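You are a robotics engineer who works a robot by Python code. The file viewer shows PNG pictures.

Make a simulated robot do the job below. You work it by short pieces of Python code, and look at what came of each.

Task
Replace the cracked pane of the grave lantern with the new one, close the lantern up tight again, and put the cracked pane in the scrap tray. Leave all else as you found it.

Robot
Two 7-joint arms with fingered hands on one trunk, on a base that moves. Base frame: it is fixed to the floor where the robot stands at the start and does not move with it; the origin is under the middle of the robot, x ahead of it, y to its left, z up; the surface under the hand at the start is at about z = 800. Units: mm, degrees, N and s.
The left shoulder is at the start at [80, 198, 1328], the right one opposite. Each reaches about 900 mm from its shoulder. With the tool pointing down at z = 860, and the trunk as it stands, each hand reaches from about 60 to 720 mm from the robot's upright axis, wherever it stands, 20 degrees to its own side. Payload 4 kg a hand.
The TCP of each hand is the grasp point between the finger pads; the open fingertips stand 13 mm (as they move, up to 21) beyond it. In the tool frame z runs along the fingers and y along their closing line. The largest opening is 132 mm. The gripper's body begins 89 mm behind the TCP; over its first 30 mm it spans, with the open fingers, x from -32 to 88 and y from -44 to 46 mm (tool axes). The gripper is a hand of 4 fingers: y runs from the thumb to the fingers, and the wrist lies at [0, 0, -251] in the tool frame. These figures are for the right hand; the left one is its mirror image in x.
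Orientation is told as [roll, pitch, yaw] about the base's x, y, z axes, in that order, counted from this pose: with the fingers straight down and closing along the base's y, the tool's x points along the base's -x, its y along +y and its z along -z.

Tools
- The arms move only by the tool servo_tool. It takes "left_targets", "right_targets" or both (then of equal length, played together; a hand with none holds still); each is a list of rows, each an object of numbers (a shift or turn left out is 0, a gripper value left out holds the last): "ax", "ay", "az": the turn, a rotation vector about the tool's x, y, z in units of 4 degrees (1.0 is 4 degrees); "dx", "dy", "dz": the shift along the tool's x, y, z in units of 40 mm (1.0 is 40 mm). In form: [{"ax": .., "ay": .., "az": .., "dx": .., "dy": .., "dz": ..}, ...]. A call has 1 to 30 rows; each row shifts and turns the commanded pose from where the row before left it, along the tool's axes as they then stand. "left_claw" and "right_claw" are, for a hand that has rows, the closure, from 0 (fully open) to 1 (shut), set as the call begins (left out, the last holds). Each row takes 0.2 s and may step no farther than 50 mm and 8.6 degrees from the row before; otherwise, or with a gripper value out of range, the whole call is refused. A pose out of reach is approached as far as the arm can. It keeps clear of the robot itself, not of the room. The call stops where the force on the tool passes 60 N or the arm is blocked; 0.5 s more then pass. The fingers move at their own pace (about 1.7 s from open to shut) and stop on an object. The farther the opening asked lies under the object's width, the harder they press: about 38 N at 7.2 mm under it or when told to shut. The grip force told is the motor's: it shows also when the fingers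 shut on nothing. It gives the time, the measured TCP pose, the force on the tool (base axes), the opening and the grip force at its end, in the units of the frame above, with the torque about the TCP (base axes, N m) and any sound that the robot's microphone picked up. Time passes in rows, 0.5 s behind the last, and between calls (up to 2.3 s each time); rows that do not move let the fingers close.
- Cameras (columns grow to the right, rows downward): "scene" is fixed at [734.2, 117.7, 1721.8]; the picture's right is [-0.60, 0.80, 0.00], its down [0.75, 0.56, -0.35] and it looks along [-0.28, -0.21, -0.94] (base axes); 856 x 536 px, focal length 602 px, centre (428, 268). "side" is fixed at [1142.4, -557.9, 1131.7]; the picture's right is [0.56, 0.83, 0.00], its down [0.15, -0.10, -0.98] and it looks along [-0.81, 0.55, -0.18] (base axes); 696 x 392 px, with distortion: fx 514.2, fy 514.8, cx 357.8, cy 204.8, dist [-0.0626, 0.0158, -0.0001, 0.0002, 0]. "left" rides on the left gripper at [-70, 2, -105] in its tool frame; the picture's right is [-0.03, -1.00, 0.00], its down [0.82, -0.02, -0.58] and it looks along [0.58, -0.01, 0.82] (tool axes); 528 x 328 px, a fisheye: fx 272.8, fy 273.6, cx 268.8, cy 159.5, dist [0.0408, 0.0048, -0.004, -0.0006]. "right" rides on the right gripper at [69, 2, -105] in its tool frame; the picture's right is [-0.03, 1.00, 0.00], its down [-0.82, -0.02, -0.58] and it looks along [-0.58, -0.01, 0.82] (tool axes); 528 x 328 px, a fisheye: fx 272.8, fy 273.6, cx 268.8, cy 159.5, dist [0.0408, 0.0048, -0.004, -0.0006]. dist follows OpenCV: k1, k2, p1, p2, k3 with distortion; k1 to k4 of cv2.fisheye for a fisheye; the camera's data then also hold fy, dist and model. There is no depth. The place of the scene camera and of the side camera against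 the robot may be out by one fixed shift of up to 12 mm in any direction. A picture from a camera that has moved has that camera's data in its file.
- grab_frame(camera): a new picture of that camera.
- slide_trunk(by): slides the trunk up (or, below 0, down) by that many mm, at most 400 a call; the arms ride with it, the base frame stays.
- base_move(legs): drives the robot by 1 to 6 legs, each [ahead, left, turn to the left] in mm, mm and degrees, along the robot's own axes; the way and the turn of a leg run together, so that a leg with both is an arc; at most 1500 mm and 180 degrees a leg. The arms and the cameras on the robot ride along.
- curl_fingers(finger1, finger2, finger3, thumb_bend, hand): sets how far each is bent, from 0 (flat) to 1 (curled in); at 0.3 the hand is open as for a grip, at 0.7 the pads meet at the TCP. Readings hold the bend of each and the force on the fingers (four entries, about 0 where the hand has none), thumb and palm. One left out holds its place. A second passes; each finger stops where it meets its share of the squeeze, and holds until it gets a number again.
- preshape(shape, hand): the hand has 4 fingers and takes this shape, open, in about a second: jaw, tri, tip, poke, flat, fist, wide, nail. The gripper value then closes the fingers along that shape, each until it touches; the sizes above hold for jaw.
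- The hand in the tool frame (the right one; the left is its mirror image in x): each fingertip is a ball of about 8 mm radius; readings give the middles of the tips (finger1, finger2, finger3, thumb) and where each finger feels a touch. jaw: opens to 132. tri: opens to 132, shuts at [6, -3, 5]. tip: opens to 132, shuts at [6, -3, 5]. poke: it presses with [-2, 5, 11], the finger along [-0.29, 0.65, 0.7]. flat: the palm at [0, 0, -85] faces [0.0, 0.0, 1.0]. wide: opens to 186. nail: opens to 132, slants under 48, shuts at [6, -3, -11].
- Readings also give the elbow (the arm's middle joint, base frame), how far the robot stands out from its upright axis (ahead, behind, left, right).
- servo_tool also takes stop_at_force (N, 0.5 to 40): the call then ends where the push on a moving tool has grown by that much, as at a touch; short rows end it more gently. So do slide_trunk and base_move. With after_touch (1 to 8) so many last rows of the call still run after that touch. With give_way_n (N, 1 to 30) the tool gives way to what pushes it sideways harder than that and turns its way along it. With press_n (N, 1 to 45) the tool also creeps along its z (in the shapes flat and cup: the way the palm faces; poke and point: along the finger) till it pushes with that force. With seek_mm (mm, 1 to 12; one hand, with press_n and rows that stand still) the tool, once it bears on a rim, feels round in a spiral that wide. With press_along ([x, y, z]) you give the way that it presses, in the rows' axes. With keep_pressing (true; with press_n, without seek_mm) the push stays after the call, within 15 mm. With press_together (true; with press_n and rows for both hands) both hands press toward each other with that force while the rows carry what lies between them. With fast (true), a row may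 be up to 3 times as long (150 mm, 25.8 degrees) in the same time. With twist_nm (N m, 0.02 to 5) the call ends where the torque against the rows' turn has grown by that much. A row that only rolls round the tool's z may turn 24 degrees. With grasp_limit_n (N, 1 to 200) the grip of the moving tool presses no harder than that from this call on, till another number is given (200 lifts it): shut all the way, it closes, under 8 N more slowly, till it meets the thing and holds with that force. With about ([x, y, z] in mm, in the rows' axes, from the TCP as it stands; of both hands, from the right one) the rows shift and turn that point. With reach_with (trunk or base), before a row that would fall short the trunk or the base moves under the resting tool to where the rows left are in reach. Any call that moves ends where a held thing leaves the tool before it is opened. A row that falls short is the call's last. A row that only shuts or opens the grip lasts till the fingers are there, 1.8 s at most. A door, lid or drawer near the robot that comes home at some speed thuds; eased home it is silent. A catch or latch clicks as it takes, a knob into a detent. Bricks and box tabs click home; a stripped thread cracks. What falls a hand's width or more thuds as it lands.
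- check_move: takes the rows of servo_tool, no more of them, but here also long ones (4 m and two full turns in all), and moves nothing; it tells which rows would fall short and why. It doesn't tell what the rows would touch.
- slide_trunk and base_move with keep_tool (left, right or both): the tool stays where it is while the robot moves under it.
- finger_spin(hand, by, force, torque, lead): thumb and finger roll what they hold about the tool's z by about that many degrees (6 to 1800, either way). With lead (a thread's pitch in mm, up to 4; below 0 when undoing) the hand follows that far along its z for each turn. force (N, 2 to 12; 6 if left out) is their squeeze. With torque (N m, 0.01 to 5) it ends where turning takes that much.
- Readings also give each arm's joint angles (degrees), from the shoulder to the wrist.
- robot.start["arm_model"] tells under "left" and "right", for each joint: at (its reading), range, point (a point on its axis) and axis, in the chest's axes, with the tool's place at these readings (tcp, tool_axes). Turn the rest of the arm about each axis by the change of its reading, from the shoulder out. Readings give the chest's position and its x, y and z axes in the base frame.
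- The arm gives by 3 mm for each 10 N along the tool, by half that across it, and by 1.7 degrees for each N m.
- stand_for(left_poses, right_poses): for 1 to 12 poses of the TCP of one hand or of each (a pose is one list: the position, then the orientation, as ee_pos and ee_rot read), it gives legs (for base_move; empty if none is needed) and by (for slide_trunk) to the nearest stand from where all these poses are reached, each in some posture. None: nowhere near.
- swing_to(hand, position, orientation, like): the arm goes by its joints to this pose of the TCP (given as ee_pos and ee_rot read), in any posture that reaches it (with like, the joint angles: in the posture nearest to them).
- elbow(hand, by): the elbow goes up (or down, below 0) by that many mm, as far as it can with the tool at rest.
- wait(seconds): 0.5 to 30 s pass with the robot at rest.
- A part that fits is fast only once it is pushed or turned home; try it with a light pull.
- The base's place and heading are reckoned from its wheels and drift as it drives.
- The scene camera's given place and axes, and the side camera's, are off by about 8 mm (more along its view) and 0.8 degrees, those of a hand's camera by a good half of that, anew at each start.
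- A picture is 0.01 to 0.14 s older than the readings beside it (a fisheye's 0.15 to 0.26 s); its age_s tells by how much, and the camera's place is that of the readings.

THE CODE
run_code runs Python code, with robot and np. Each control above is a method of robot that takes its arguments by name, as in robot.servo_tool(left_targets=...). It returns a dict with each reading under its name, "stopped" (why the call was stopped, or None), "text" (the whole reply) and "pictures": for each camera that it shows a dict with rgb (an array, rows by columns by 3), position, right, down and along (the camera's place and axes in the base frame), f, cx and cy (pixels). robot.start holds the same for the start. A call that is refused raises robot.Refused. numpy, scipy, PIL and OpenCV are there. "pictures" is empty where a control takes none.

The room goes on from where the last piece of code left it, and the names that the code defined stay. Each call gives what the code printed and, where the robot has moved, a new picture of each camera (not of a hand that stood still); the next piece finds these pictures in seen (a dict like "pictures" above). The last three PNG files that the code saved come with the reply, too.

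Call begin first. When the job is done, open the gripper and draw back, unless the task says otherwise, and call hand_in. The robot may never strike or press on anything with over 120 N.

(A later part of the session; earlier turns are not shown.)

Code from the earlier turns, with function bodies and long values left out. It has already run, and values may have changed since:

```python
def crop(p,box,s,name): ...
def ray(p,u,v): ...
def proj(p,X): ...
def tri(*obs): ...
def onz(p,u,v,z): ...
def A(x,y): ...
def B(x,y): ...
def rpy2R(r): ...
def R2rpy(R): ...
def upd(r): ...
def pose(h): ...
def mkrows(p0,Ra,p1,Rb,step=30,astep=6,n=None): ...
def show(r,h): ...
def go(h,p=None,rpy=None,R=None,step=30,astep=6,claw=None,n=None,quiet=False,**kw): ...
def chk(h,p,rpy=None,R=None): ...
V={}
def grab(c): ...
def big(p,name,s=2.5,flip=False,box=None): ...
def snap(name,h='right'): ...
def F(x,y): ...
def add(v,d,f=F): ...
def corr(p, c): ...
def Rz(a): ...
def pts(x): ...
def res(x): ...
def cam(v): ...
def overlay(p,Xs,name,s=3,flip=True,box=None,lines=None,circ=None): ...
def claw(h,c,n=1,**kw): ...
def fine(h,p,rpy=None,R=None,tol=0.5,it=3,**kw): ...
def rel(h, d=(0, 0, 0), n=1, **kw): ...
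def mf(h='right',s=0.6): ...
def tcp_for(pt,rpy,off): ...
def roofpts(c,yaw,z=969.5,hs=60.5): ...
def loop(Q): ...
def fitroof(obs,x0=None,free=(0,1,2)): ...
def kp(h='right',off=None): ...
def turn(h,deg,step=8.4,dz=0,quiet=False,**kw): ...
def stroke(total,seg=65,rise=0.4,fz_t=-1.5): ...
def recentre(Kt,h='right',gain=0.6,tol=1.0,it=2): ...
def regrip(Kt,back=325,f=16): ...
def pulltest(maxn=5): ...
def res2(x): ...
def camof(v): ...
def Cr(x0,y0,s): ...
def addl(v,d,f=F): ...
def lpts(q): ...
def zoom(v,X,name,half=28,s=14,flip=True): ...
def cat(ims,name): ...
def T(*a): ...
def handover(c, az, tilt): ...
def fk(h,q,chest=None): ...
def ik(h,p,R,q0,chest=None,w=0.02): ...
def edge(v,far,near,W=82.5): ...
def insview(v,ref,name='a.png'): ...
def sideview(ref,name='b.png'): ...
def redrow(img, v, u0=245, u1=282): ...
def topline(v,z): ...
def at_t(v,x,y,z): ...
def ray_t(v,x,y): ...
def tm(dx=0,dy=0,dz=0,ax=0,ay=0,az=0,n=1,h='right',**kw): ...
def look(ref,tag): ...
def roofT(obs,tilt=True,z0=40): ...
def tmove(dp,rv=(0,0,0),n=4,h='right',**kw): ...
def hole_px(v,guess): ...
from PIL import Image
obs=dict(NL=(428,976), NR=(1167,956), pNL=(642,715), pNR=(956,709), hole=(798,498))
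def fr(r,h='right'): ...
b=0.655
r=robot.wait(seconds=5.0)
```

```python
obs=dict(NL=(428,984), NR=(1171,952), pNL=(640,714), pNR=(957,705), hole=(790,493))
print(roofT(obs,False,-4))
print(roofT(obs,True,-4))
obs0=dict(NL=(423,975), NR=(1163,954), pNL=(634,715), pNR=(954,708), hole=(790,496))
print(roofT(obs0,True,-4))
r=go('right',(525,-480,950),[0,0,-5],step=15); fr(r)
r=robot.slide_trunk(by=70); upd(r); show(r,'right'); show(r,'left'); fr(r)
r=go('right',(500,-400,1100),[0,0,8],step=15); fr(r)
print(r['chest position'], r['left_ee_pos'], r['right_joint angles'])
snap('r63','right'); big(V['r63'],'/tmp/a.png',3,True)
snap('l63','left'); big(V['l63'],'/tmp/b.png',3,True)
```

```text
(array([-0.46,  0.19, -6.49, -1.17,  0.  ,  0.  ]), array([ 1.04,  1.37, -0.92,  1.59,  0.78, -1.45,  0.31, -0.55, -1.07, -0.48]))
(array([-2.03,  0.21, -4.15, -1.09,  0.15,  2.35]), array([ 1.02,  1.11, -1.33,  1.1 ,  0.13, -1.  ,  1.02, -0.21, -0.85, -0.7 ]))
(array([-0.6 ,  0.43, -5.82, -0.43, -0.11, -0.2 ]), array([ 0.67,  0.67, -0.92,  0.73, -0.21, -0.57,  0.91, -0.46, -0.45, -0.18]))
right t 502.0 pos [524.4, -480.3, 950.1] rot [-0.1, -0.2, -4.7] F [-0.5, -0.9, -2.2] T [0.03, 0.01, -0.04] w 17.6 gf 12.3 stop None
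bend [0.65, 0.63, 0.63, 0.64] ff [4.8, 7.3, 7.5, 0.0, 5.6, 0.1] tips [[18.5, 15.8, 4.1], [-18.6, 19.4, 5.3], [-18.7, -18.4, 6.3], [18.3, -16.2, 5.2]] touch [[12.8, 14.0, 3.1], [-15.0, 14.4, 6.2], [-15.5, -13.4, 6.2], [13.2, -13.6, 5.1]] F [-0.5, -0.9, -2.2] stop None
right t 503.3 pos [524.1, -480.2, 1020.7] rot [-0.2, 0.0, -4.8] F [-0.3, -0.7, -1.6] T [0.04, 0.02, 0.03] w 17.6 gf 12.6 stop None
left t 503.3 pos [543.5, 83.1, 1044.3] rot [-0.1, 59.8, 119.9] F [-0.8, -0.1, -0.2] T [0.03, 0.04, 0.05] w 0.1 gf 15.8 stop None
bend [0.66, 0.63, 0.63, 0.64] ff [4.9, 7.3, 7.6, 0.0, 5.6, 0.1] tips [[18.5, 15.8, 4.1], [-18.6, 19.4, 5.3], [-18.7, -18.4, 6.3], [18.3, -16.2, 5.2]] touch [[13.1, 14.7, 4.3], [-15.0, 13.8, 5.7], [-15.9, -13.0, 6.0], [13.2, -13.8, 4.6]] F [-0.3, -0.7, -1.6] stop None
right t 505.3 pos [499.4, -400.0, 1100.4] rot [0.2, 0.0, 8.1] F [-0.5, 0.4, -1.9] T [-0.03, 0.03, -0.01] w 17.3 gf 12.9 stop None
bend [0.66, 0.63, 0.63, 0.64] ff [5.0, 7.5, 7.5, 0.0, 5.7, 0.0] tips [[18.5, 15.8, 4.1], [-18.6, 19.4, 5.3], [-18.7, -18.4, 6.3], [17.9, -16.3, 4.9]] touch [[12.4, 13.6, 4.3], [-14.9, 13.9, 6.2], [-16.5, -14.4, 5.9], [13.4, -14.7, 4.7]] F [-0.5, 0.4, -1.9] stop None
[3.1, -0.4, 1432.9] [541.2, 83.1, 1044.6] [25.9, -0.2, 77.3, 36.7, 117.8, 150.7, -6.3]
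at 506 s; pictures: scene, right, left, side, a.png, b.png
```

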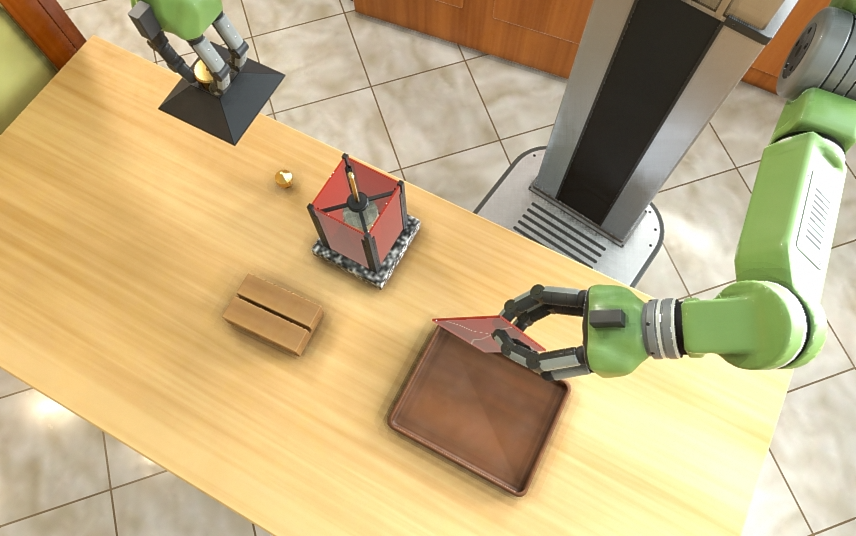

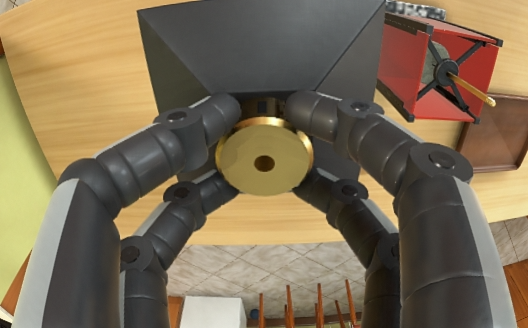

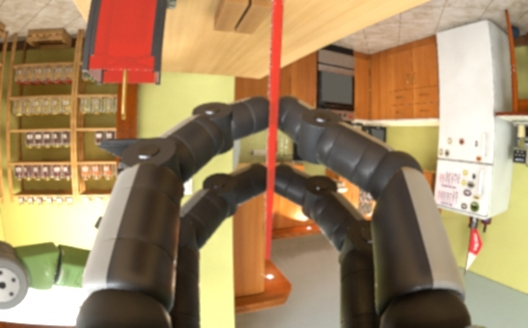

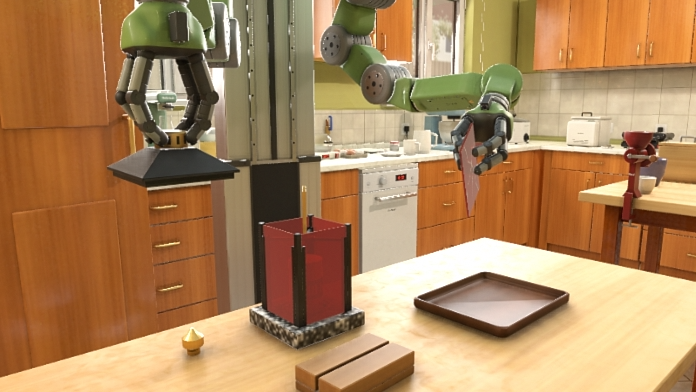

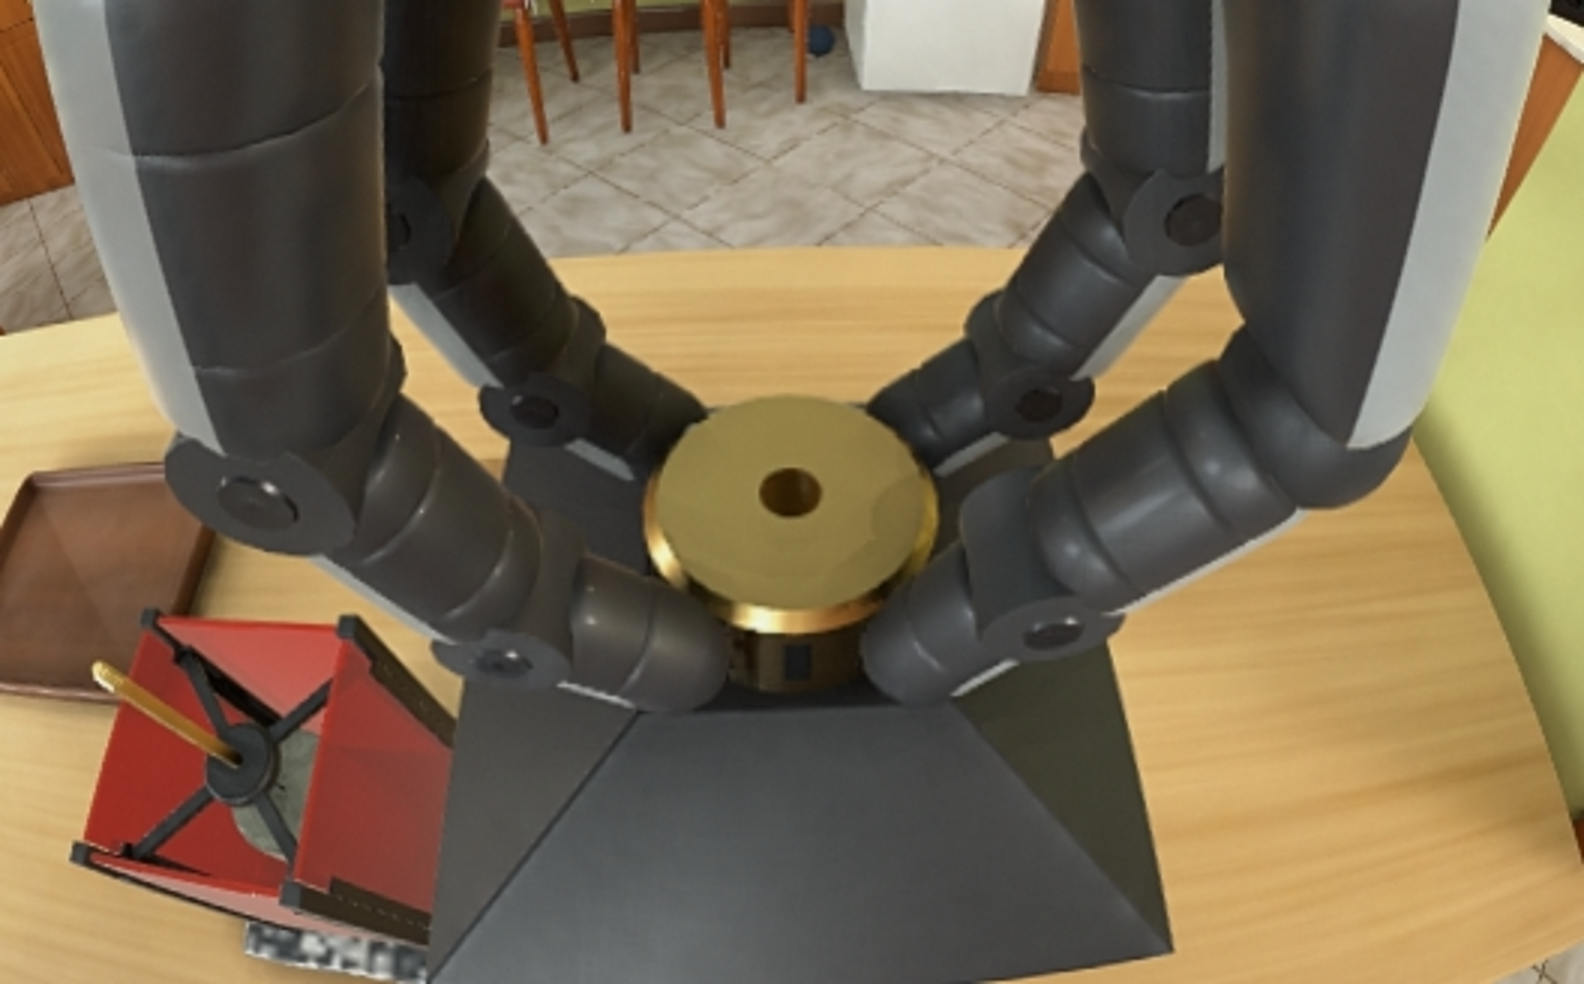

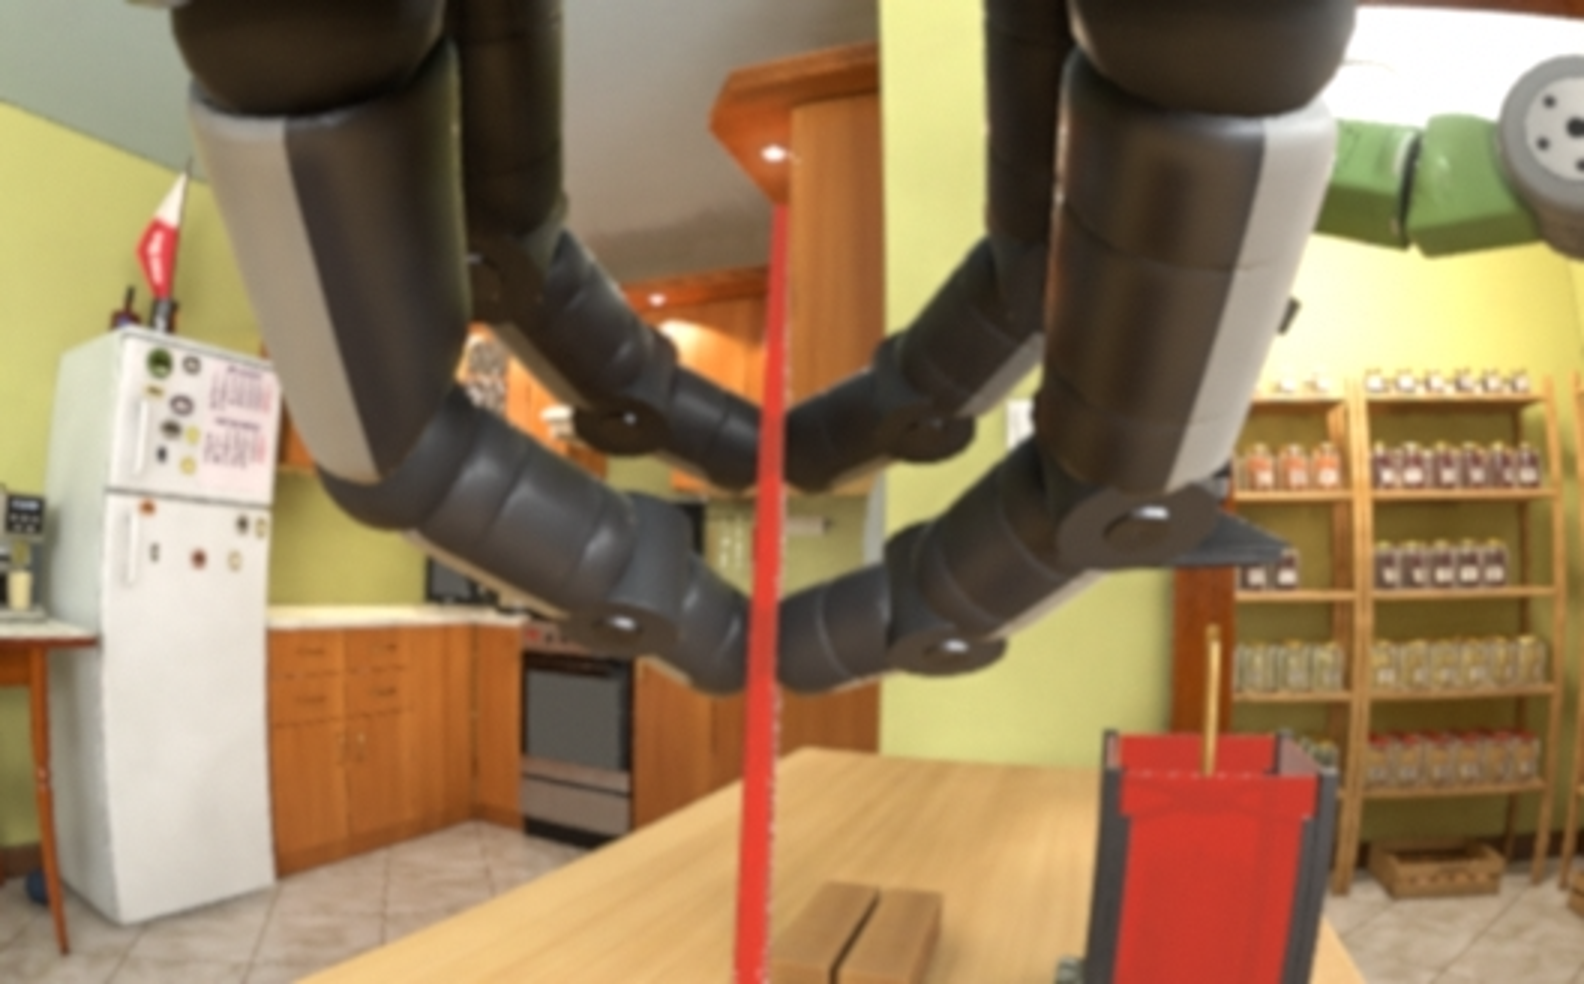

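```python
r=go('right',(480.4,-207.5,1092),[0,0,7],step=15); fr(r)
print(r['right_joint angles'], r['chest position'])
print(chk('left',(541,75,1050),[0,72,120]))
```

```text
right t 509.7 pos [480.8, -203.1, 1088.1] rot [-0.2, 0.0, 6.9] F [0.7, 0.2, -1.9] T [0.02, -0.02, -0.01] w 17.2 gf 12.8 stop None
bend [0.66, 0.63, 0.63, 0.64] ff [5.0, 7.4, 7.6, 0.0, 5.3, 0.1] tips [[18.5, 15.8, 4.1], [-18.6, 19.4, 5.3], [-18.7, -18.4, 6.3], [17.9, -16.3, 4.9]] touch [[12.7, 13.5, 3.3], [-14.9, 12.7, 6.0], [-16.2, -13.4, 6.5], [11.3, -13.9, 5.2]] F [0.7, 0.2, -1.9] stop None
[1.0, -20.2, 85.3, 51.6, 110.8, 158.5, 12.8] [2.5, -0.0, 1431.5]
every row is in reach
left fingertips at the last pose, as now bent (base frame): [[534.0, 75.0, 1033.0], [540.0, 65.0, 1067.0], [551.0, 71.0, 1067.0], [546.0, 80.0, 1033.0]]
at 510 s; pictures: scene, right, side
```

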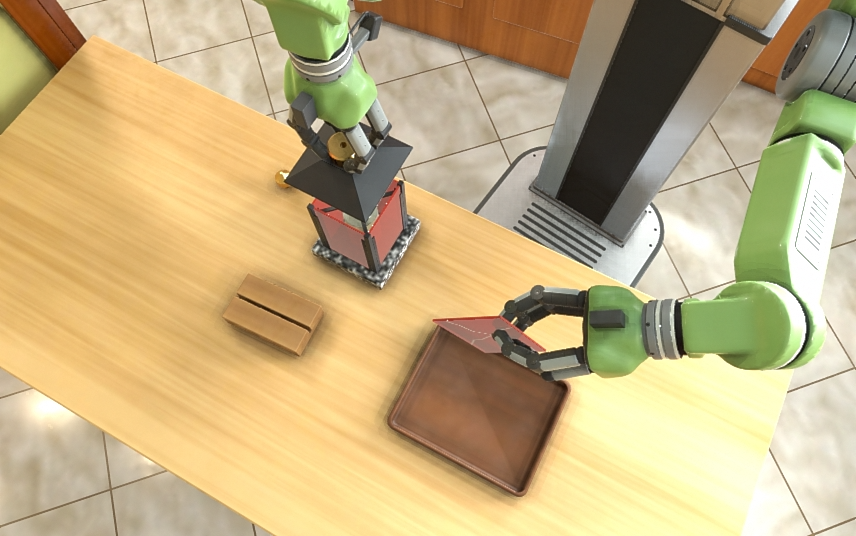

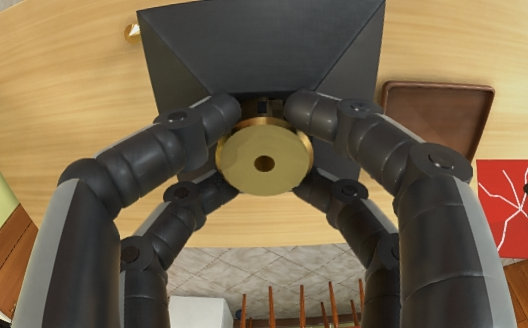

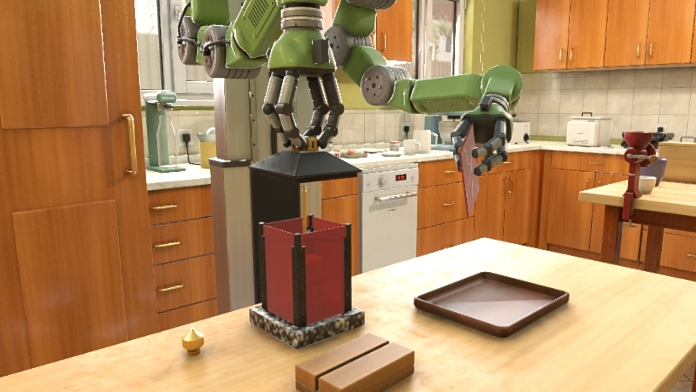

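```python
print([ (j['range']) for j in robot.start['arm_model']['right']['joints']] if 'joints' in robot.start['arm_model']['right'] else robot.start['arm_model']['right'].keys())
r=go('left',(541,65,1065),[0,72,120],step=10,astep=3)
print(r['left_joint angles'], r['right_ee_pos'], r['right_ee_rot'])
snap('l64','left'); snap('side64','right') if False else None
V['side64']=grab('side')
big(V['l64'],'/tmp/a.png',3,True)
crop(V['side64'],(235,125,375,255),8,'/tmp/b.png')
```

```text
dict_keys(['at', 'range', 'point', 'axis', 'slides', 'tcp', 'tool_axes'])
left t 511.1 pos [541.5, 67.0, 1067.1] rot [-0.7, 71.9, 119.2] F [0.5, -0.8, -0.2] T [0.0, 0.04, -0.01] w 0.0 gf 15.8 stop None
[12.5, -31.5, 68.0, 55.8, -135.2, 88.0, -18.3] [480.9, -204.2, 1088.8] [-0.2, 0.0, 6.9]
at 512 s; pictures: scene, left, side, a.png, b.png
```

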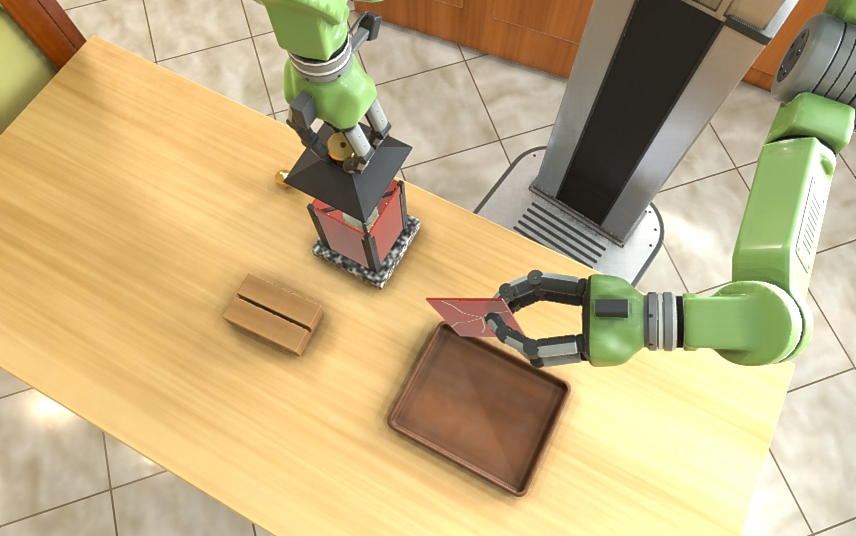

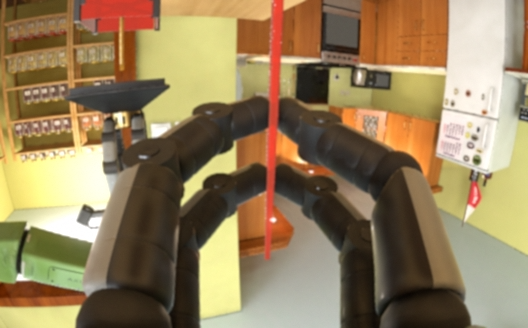

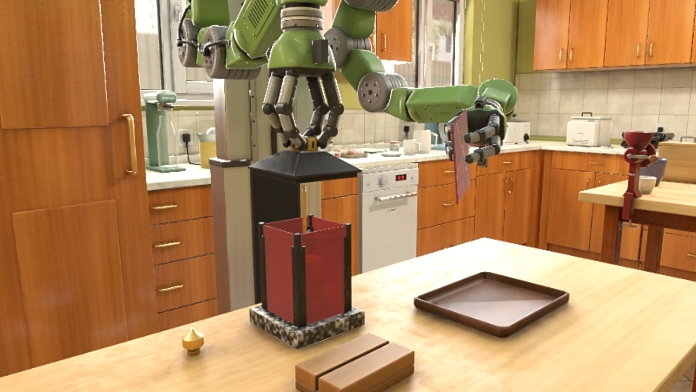

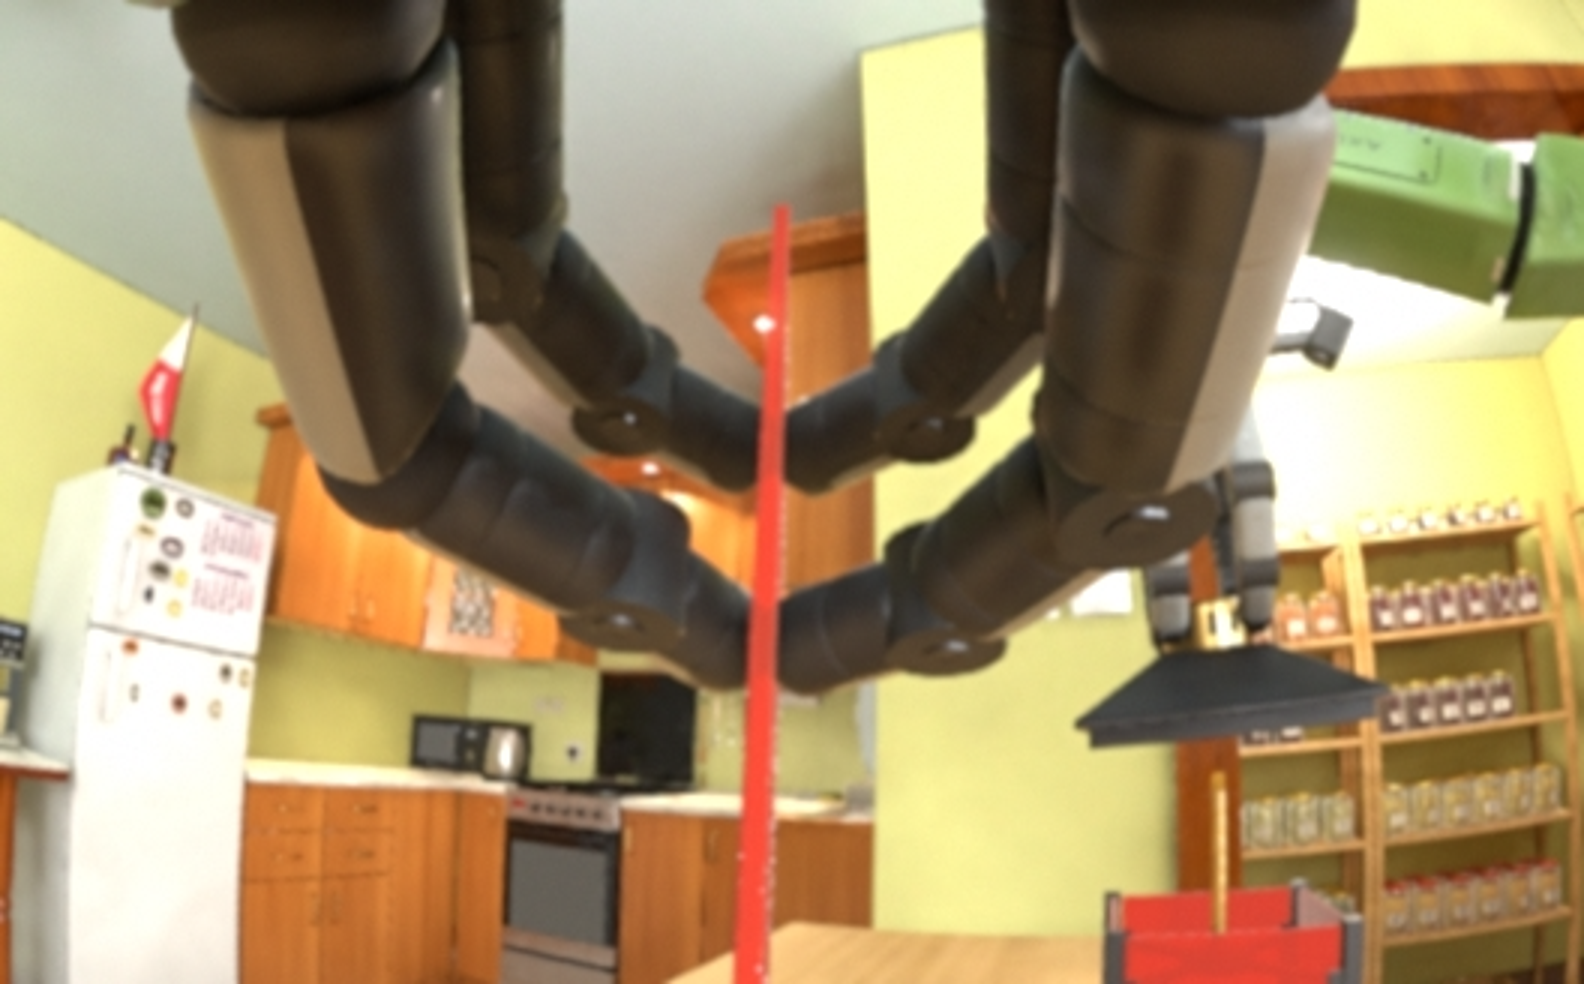

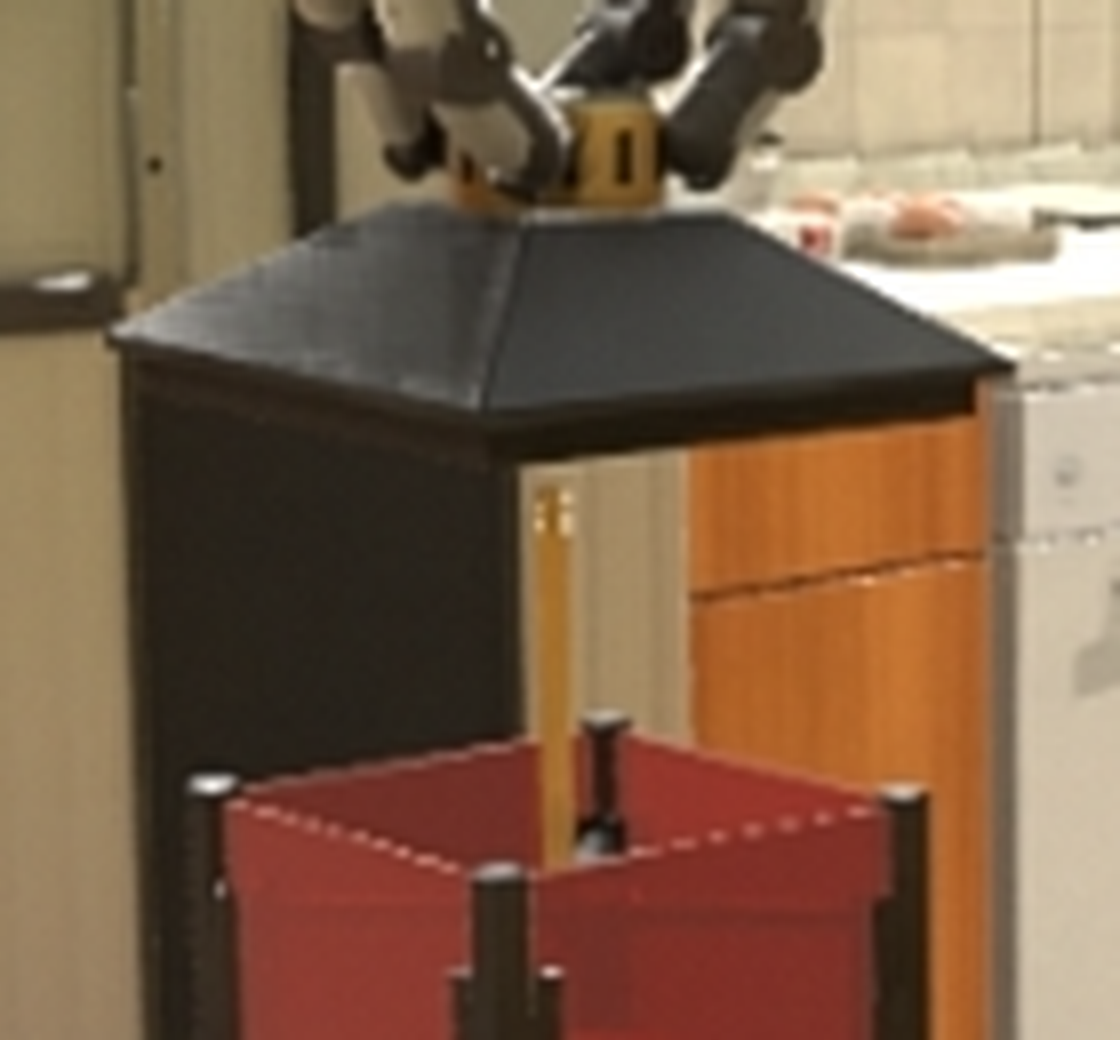

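```python
print(robot.start['arm_model']['right']['range'])
print(proj('l64',np.array([480.4,-207.5,1020.3])) if False else '')
try: print(proj(cam('l64'),np.array([480.4,-207.5,1020.3])))
except Exception as e: print('e1',e)
try: print(proj(V['l64'],np.array([480.4,-207.5,1020.3])))
except Exception as e: print('e2',e)
try: print(proj(cam('side64'),np.array([[480.4,-207.5,1020.3],[480.4,-207.5,944]])))
except Exception as e: print('e3',e)
```

```text
[[-107.0, 107.0], [-66.0, 124.0], [-26.0, 95.0], [2.0, 147.0], [-164.0, 164.0], [-164.0, 164.0], [-172.0, 172.0]]

[[119.94  71.03]]
[[119.94  71.03]]
[[303.63 185.79]
 [304.7  235.47]]
at 512 s; pictures: none, as the robot has not moved
```

```python
import cv2
from scipy.spatial.transform import Rotation as Rot
from scipy.optimize import least_squares
ROD=np.array([480.4,-207.5,0.])
def rect(name,z0=940,z1=1115,half=100,s=6,C=None):
    C=ROD if C is None else np.array([C[0],C[1],0.])
    c=cam(name); pos=np.array(c['position']); d=C[:2]-pos[:2]; d/=np.linalg.norm(d)
    rt=np.array([d[1],-d[0],0.])
    us=np.arange(-half,half,1/s); zs=np.arange(z1,z0,-1/s)
    U,Z=np.meshgrid(us,zs)
    X=C+U.reshape(-1,1)*rt+Z.reshape(-1,1)*np.array([0,0,1.])
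    px=proj(c,X).reshape(len(zs),len(us),2).astype(np.float32)
    im=cv2.remap(V[name]['rgb'],px[...,0],px[...,1],cv2.INTER_CUBIC)
    def to(P):
        P=np.atleast_2d(P); n=np.array([d[0],d[1],0]); t=((C-pos)@n)/((P-pos)@n); Q=pos+(P-pos)*t[:,None]
        return np.c_[((Q-C)@rt+half)*s,(z1-Q[:,2])*s]
    return im,to,rt
def sq(h,z): return np.array([[h,h,z],[h,-h,z],[-h,-h,z],[-h,h,z]],float)
def roofpts(p):
    R=Rot.from_euler('xyz',[p[4],p[5],p[3]],degrees=True).as_matrix()
    return (sq(60.2,-44.5)@R.T+p[:3]), (sq(22.5,-21.5)@R.T+p[:3])
def lantpts(p):
    R=Rot.from_euler('z',p[3],degrees=True).as_matrix()
    return sq(45.8,964.6)@R.T+np.array([p[0],p[1],p[2]]), np.array([[p[0],p[1],1020.3+p[2]]])
def draw(im,to,pts,col=(0,255,0)):
    im=im.copy()
    for q in to(pts): cv2.circle(im,(int(round(q[0])),int(round(q[1]))),3,col,-1)
    return im
RC={}
for nm,f in [('l64','/tmp/a.png'),('side64','/tmp/b.png')]:
    im,to,rt=rect(nm); RC[nm]=(to,rt)
    e,pl=roofpts(np.array([480.9,-204.2,1094.5,8,0,0])); po,ro=lantpts([480.4,-207.5,0,8])
    im=draw(im,to,np.r_[e,pl]); im=draw(im,to,np.r_[po,ro],(0,255,255))
    print(nm,rt,to(e).round(0),to(po).round(0),to(ro).round(0))
    Image.fromarray(im).save(f)
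```

```text
l64 [-1. -0.  0.] [[ 216.  366.]
 [ 237.  402.]
 [ 861.  405.]
 [1072.  373.]] [[328. 967.]
 [320. 864.]
 [807. 853.]
 [945. 950.]] [[600. 568.]]
side64 [0.46 0.89 0.  ] [[1132.  398.]
 [ 527.  449.]
 [ 124.  381.]
 [ 692.  341.]] [[989. 916.]
 [531. 993.]
 [222. 889.]
 [659. 825.]] [[600. 568.]]
at 512 s; pictures: a.png, b.png
```

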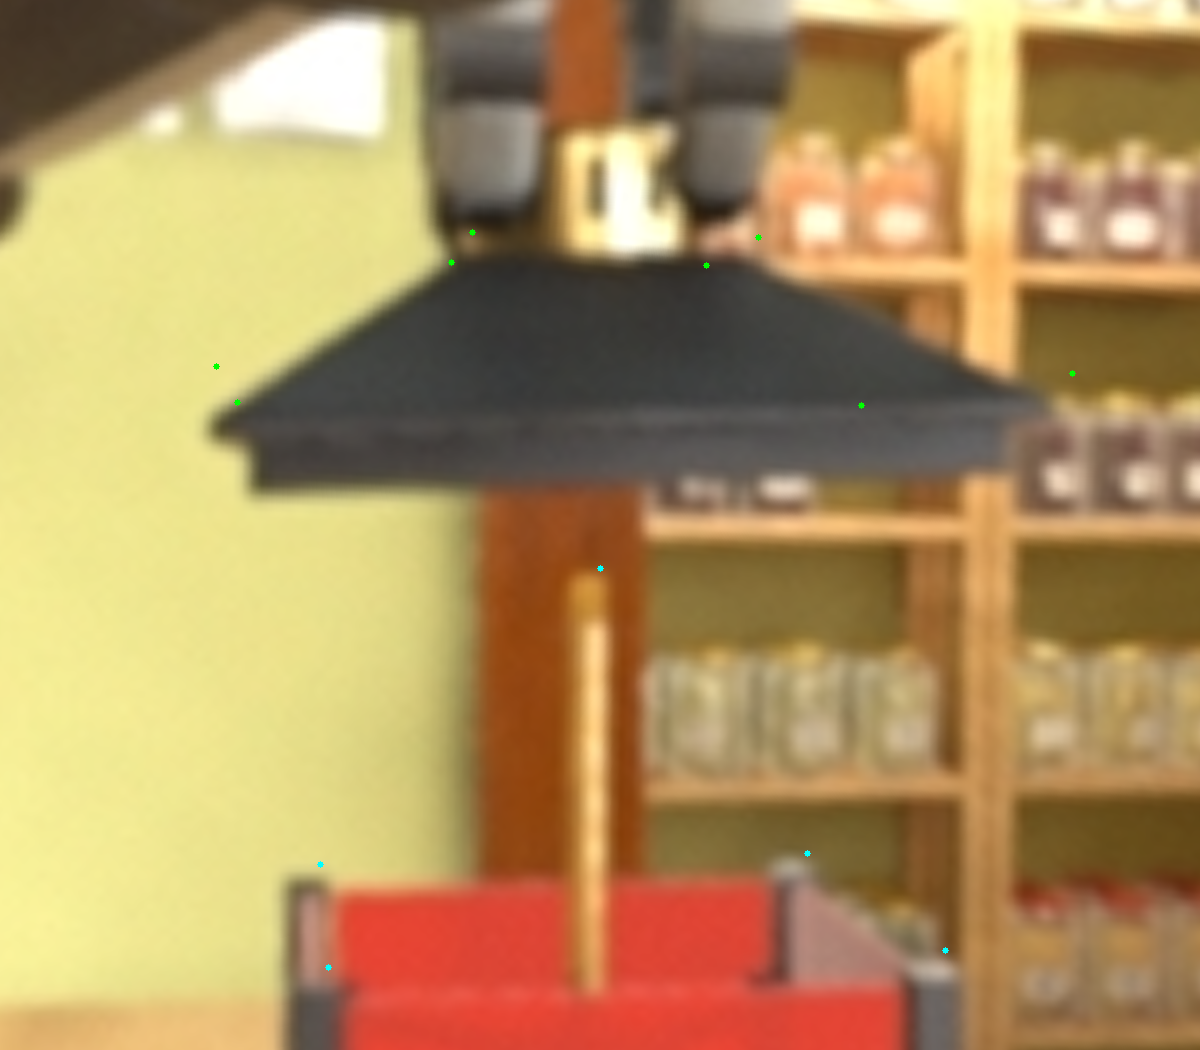

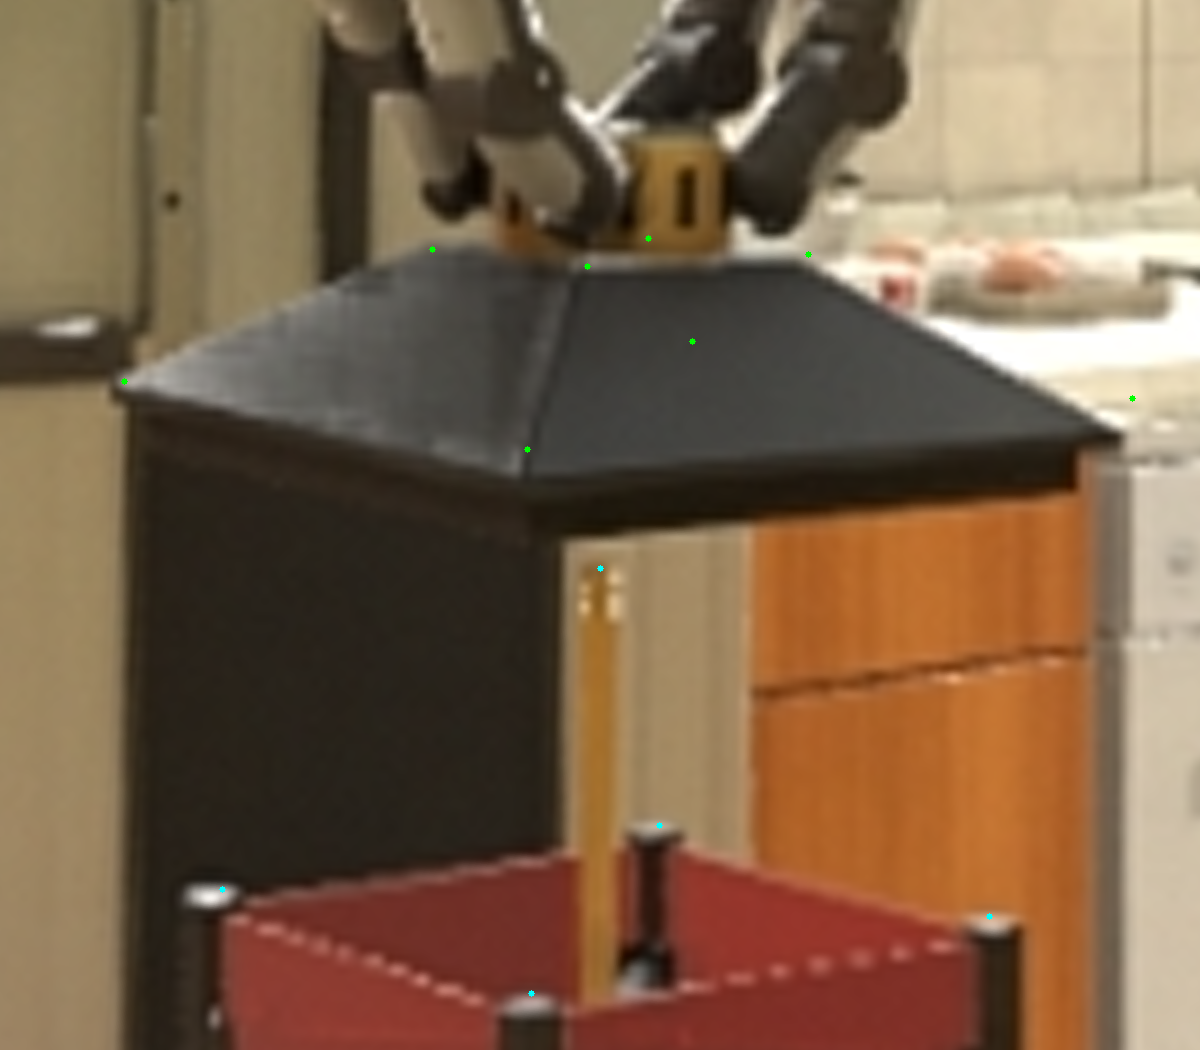

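```python
def fitrel(O,verbose=True,p0=(480.9,-204.2,1094.5,8,0,0)):
    # O[name]=dict(po={i:(x,y)},rod=(x,y),e={i:..},pl={i:..})
    names=list(O)
    def res(x):
        r=[]
        e,pl=roofpts(x[:6]); po,ro=lantpts([480.4,-207.5,0,x[6]]); po[:,2]+=x[7]
        for k,nm in enumerate(names):
            to=RC[nm][0]; ox,oy,th=x[8+3*k:11+3*k]
            def T2(P):
                q=to(P)-[600,600]; c,s=np.cos(np.radians(th)),np.sin(np.radians(th))
                return q@np.array([[c,s],[-s,c]])+[600+ox,600+oy]
            o=O[nm]
            for i,q in o.get('po',{}).items(): r+=list(T2(po[i])[0]-q)
            if 'rod' in o: r+=list(T2(ro)[0]-o['rod'])
            for i,q in o.get('e',{}).items(): r+=list(T2(e[i])[0]-q)
            for i,q in o.get('pl',{}).items(): r+=list((T2(pl[i])[0]-q)*np.array([0.5,0.2]))
            r.append(th*3)
        return np.array(r)
    s=least_squares(res,np.r_[p0,8,0,np.zeros(3*len(names))])
    if verbose: print('roof',s.x[:6].round(2),'lant yaw,dz',s.x[6:8].round(2),'cams',s.x[8:].round(1),'rms',np.sqrt(np.mean(s.fun**2)).round(1)); print(s.fun.round(0))
    return s.x
O={'l64':dict(po={0:(316,988),1:(307,882),2:(790,866),3:(931,970)},rod=(589,574),e={0:(205,424),3:(1057,402)}),
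   'side64':dict(po={0:(992,924),1:(530,1004),2:(211,894),3:(656,831)},rod=(601,568),e={0:(1126,433),1:(519,478),2:(108,388)},pl={0:(797,259),1:(570,268),2:(432,250)})}
x=fitrel(O)
print(pose('right'))
```

```text
roof [ 482.22 -205.35 1090.57    8.45   -0.81    1.49] lant yaw,dz [ 8.26 -1.75] cams [-13.7   7.4  -0.1  -1.9  -3.2   0. ] rms 2.9
[ 0. -0. -2. -0.  2.  3.  2. -2. -3.  2.  1. -3. -1.  0. -0. -5. -0.  0. -2.  8.  2. -1.  1. -3. -3. -5.  1.  0. -0.  4. -1.  2.  4.  5.  4. -4.  3.
  0.]
(array([ 481. , -204.2, 1088.7]), array([[-0.99, -0.12,  0.  ],
       [-0.12,  0.99, -0.  ],
       [ 0.  , -0.  , -1.  ]]))
at 512 s; pictures: none, as the robot has not moved
```

```python
def roofmove(d,rvb=(0,0,0),n=4,**kw):
    # d, rvb in base axes (mm, deg), about collar top
    p,R=pose('right')
    dt=R.T@np.array(d,float); rt_=R.T@np.array(rvb,float)
    rows=[dict(dx=dt[0]/40/n,dy=dt[1]/40/n,dz=dt[2]/40/n,ax=rt_[0]/4/n,ay=rt_[1]/4/n,az=rt_[2]/4/n) for i in range(n)]
    r=robot.servo_tool(right_targets=rows,**kw); upd(r); show(r,'right'); return r
r=roofmove((-1.8,-2.15,-14),(0.8,-1.6,-0.2),n=6)
r=robot.wait(seconds=0.8); upd(r); show(r,'right'); print(r['right_joint angles'],r['right_mean force'])
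def look(k):
    snap('l%d'%k,'left'); V['side%d'%k]=grab('side'); snap('r%d'%k,'right')
    for nm,f in [('l%d'%k,'/tmp/a.png'),('side%d'%k,'/tmp/b.png')]:
        im,to,rt=rect(nm); RC[nm]=(to,rt); Image.fromarray(im).save(f)
look(65)
```

```text
right t 513.1 pos [478.4, -211.0, 1075.8] rot [0.6, -1.7, 7.0] F [0.9, 0.1, -2.1] T [-0.02, -0.02, 0.01] w 17.0 gf 12.6 stop None
right t 513.9 pos [478.4, -210.9, 1076.0] rot [0.6, -1.7, 7.0] F [0.5, 0.8, -0.8] T [-0.02, 0.01, -0.04] w 17.0 gf 12.9 stop None
[2.3, -21.6, 81.9, 57.3, 113.8, 156.1, 14.0] [-0.28, -0.02, -1.52]
at 515 s; pictures: scene, right, side, a.png, b.png
```

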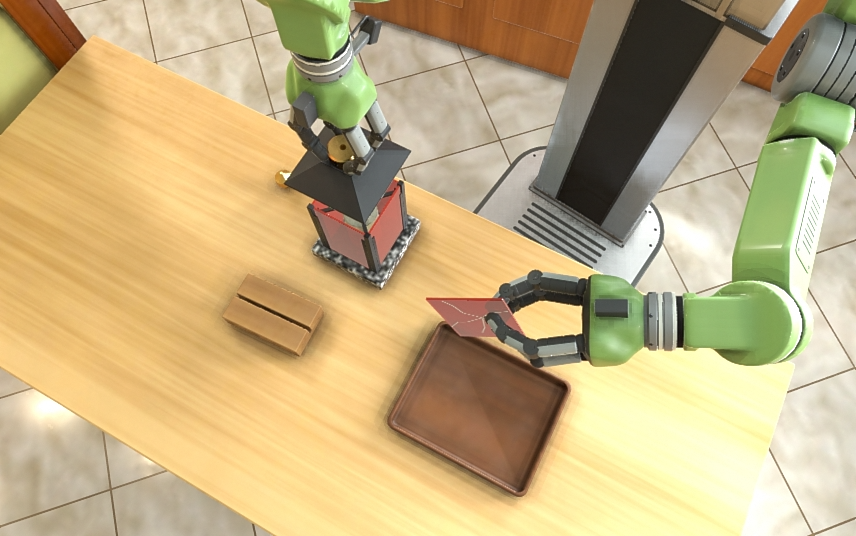

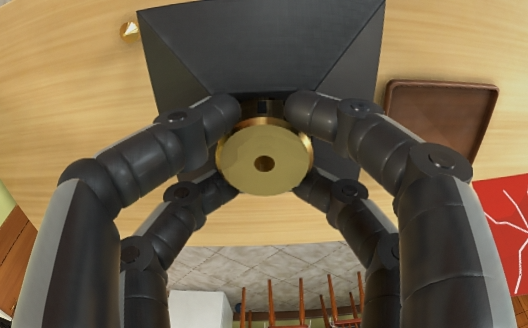

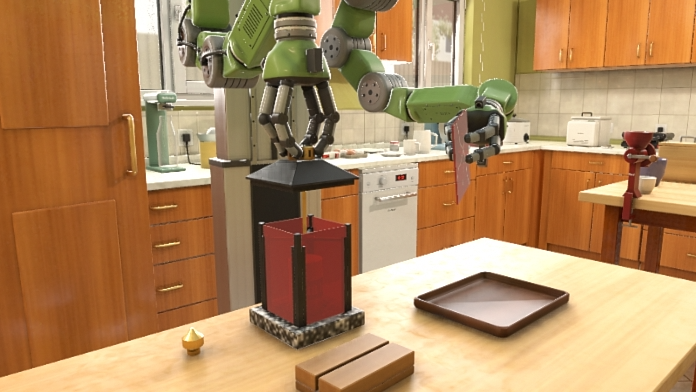

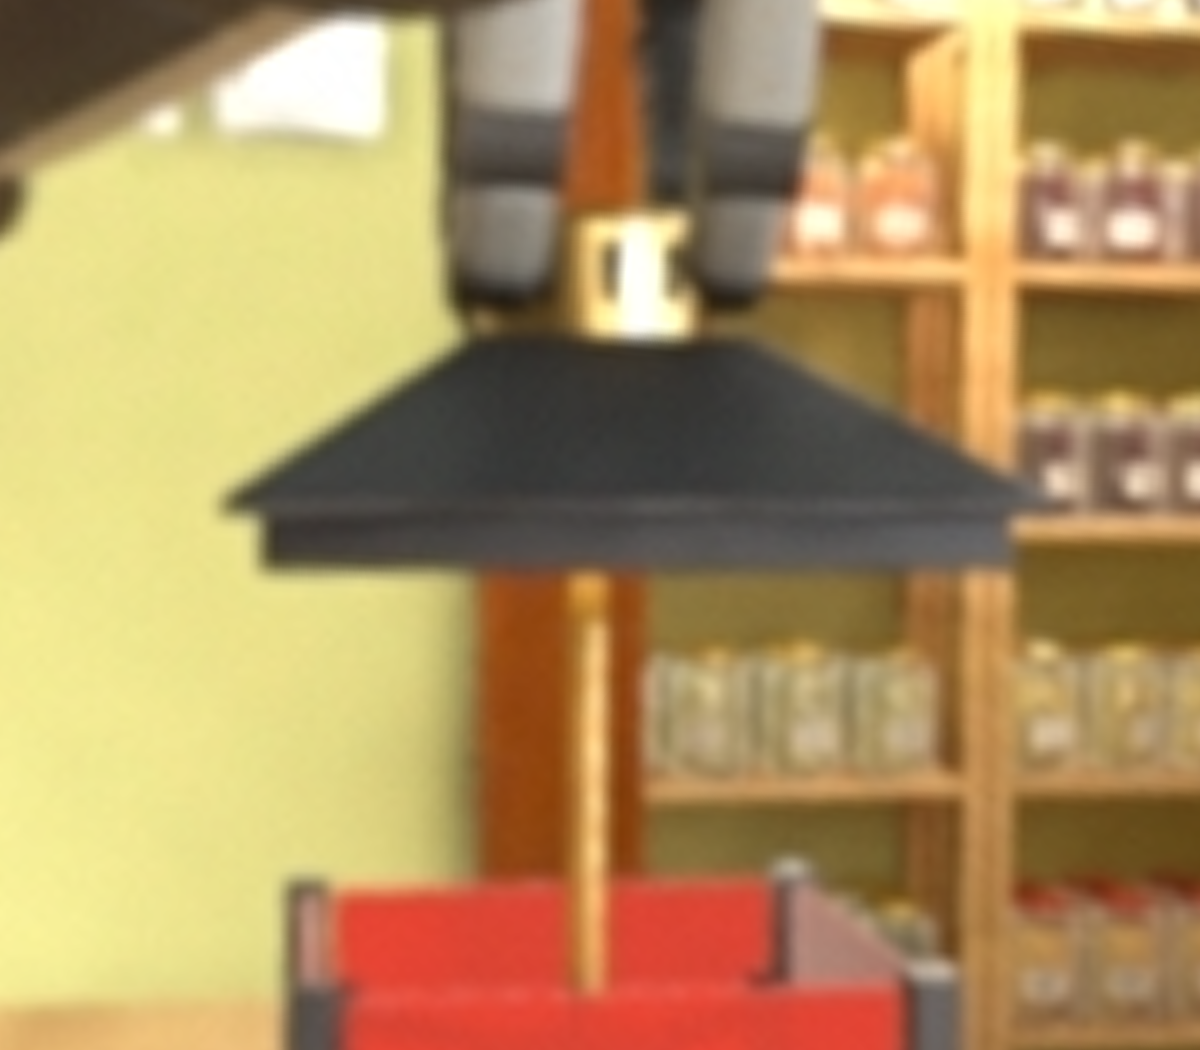

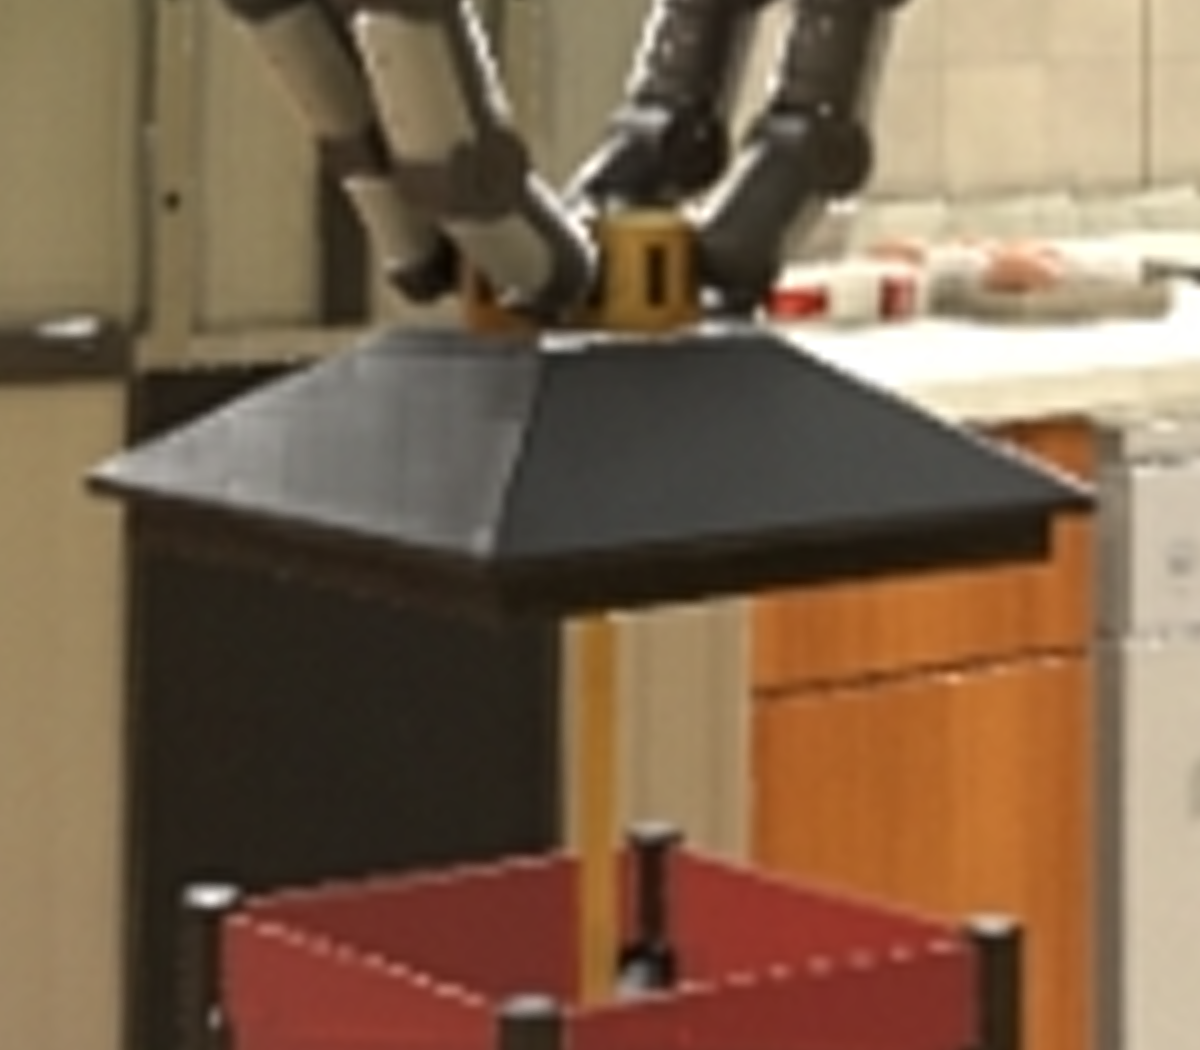

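```python
LPO=dict(po={0:(316,988),1:(307,882),2:(790,866),3:(931,970)},rod=(589,574))
SPO=dict(po={0:(992,924),1:(530,1004),2:(211,894),3:(656,831)},rod=(601,568))
O={'l65':dict(LPO,e={0:(218,503),3:(1052,498)}),
   'side65':dict(SPO,e={0:(1098,498),1:(491,557),2:(84,480)},pl={0:(768,333),1:(541,347),2:(395,330)})}
x=fitrel(O)
print(pose('right')[0])
```

```text
roof [ 480.42 -210.68 1077.78    8.68   -0.29   -0.19] lant yaw,dz [ 8.24 -1.74] cams [-14.2   7.5  -0.2  -1.8  -3.2   0. ] rms 2.7
[ 0.  0. -2.  0.  2.  3.  2. -3. -3.  2. -1. -3.  1.  1. -1. -5. -0.  0. -2.  9.  2. -1.  1. -3. -3. -3.  1.  0.  1. -1. -2.  2.  4.  4.  4. -1.  3.
  0.]
[ 478.4 -210.9 1076. ]
at 515 s; pictures: none, as the robot has not moved
```

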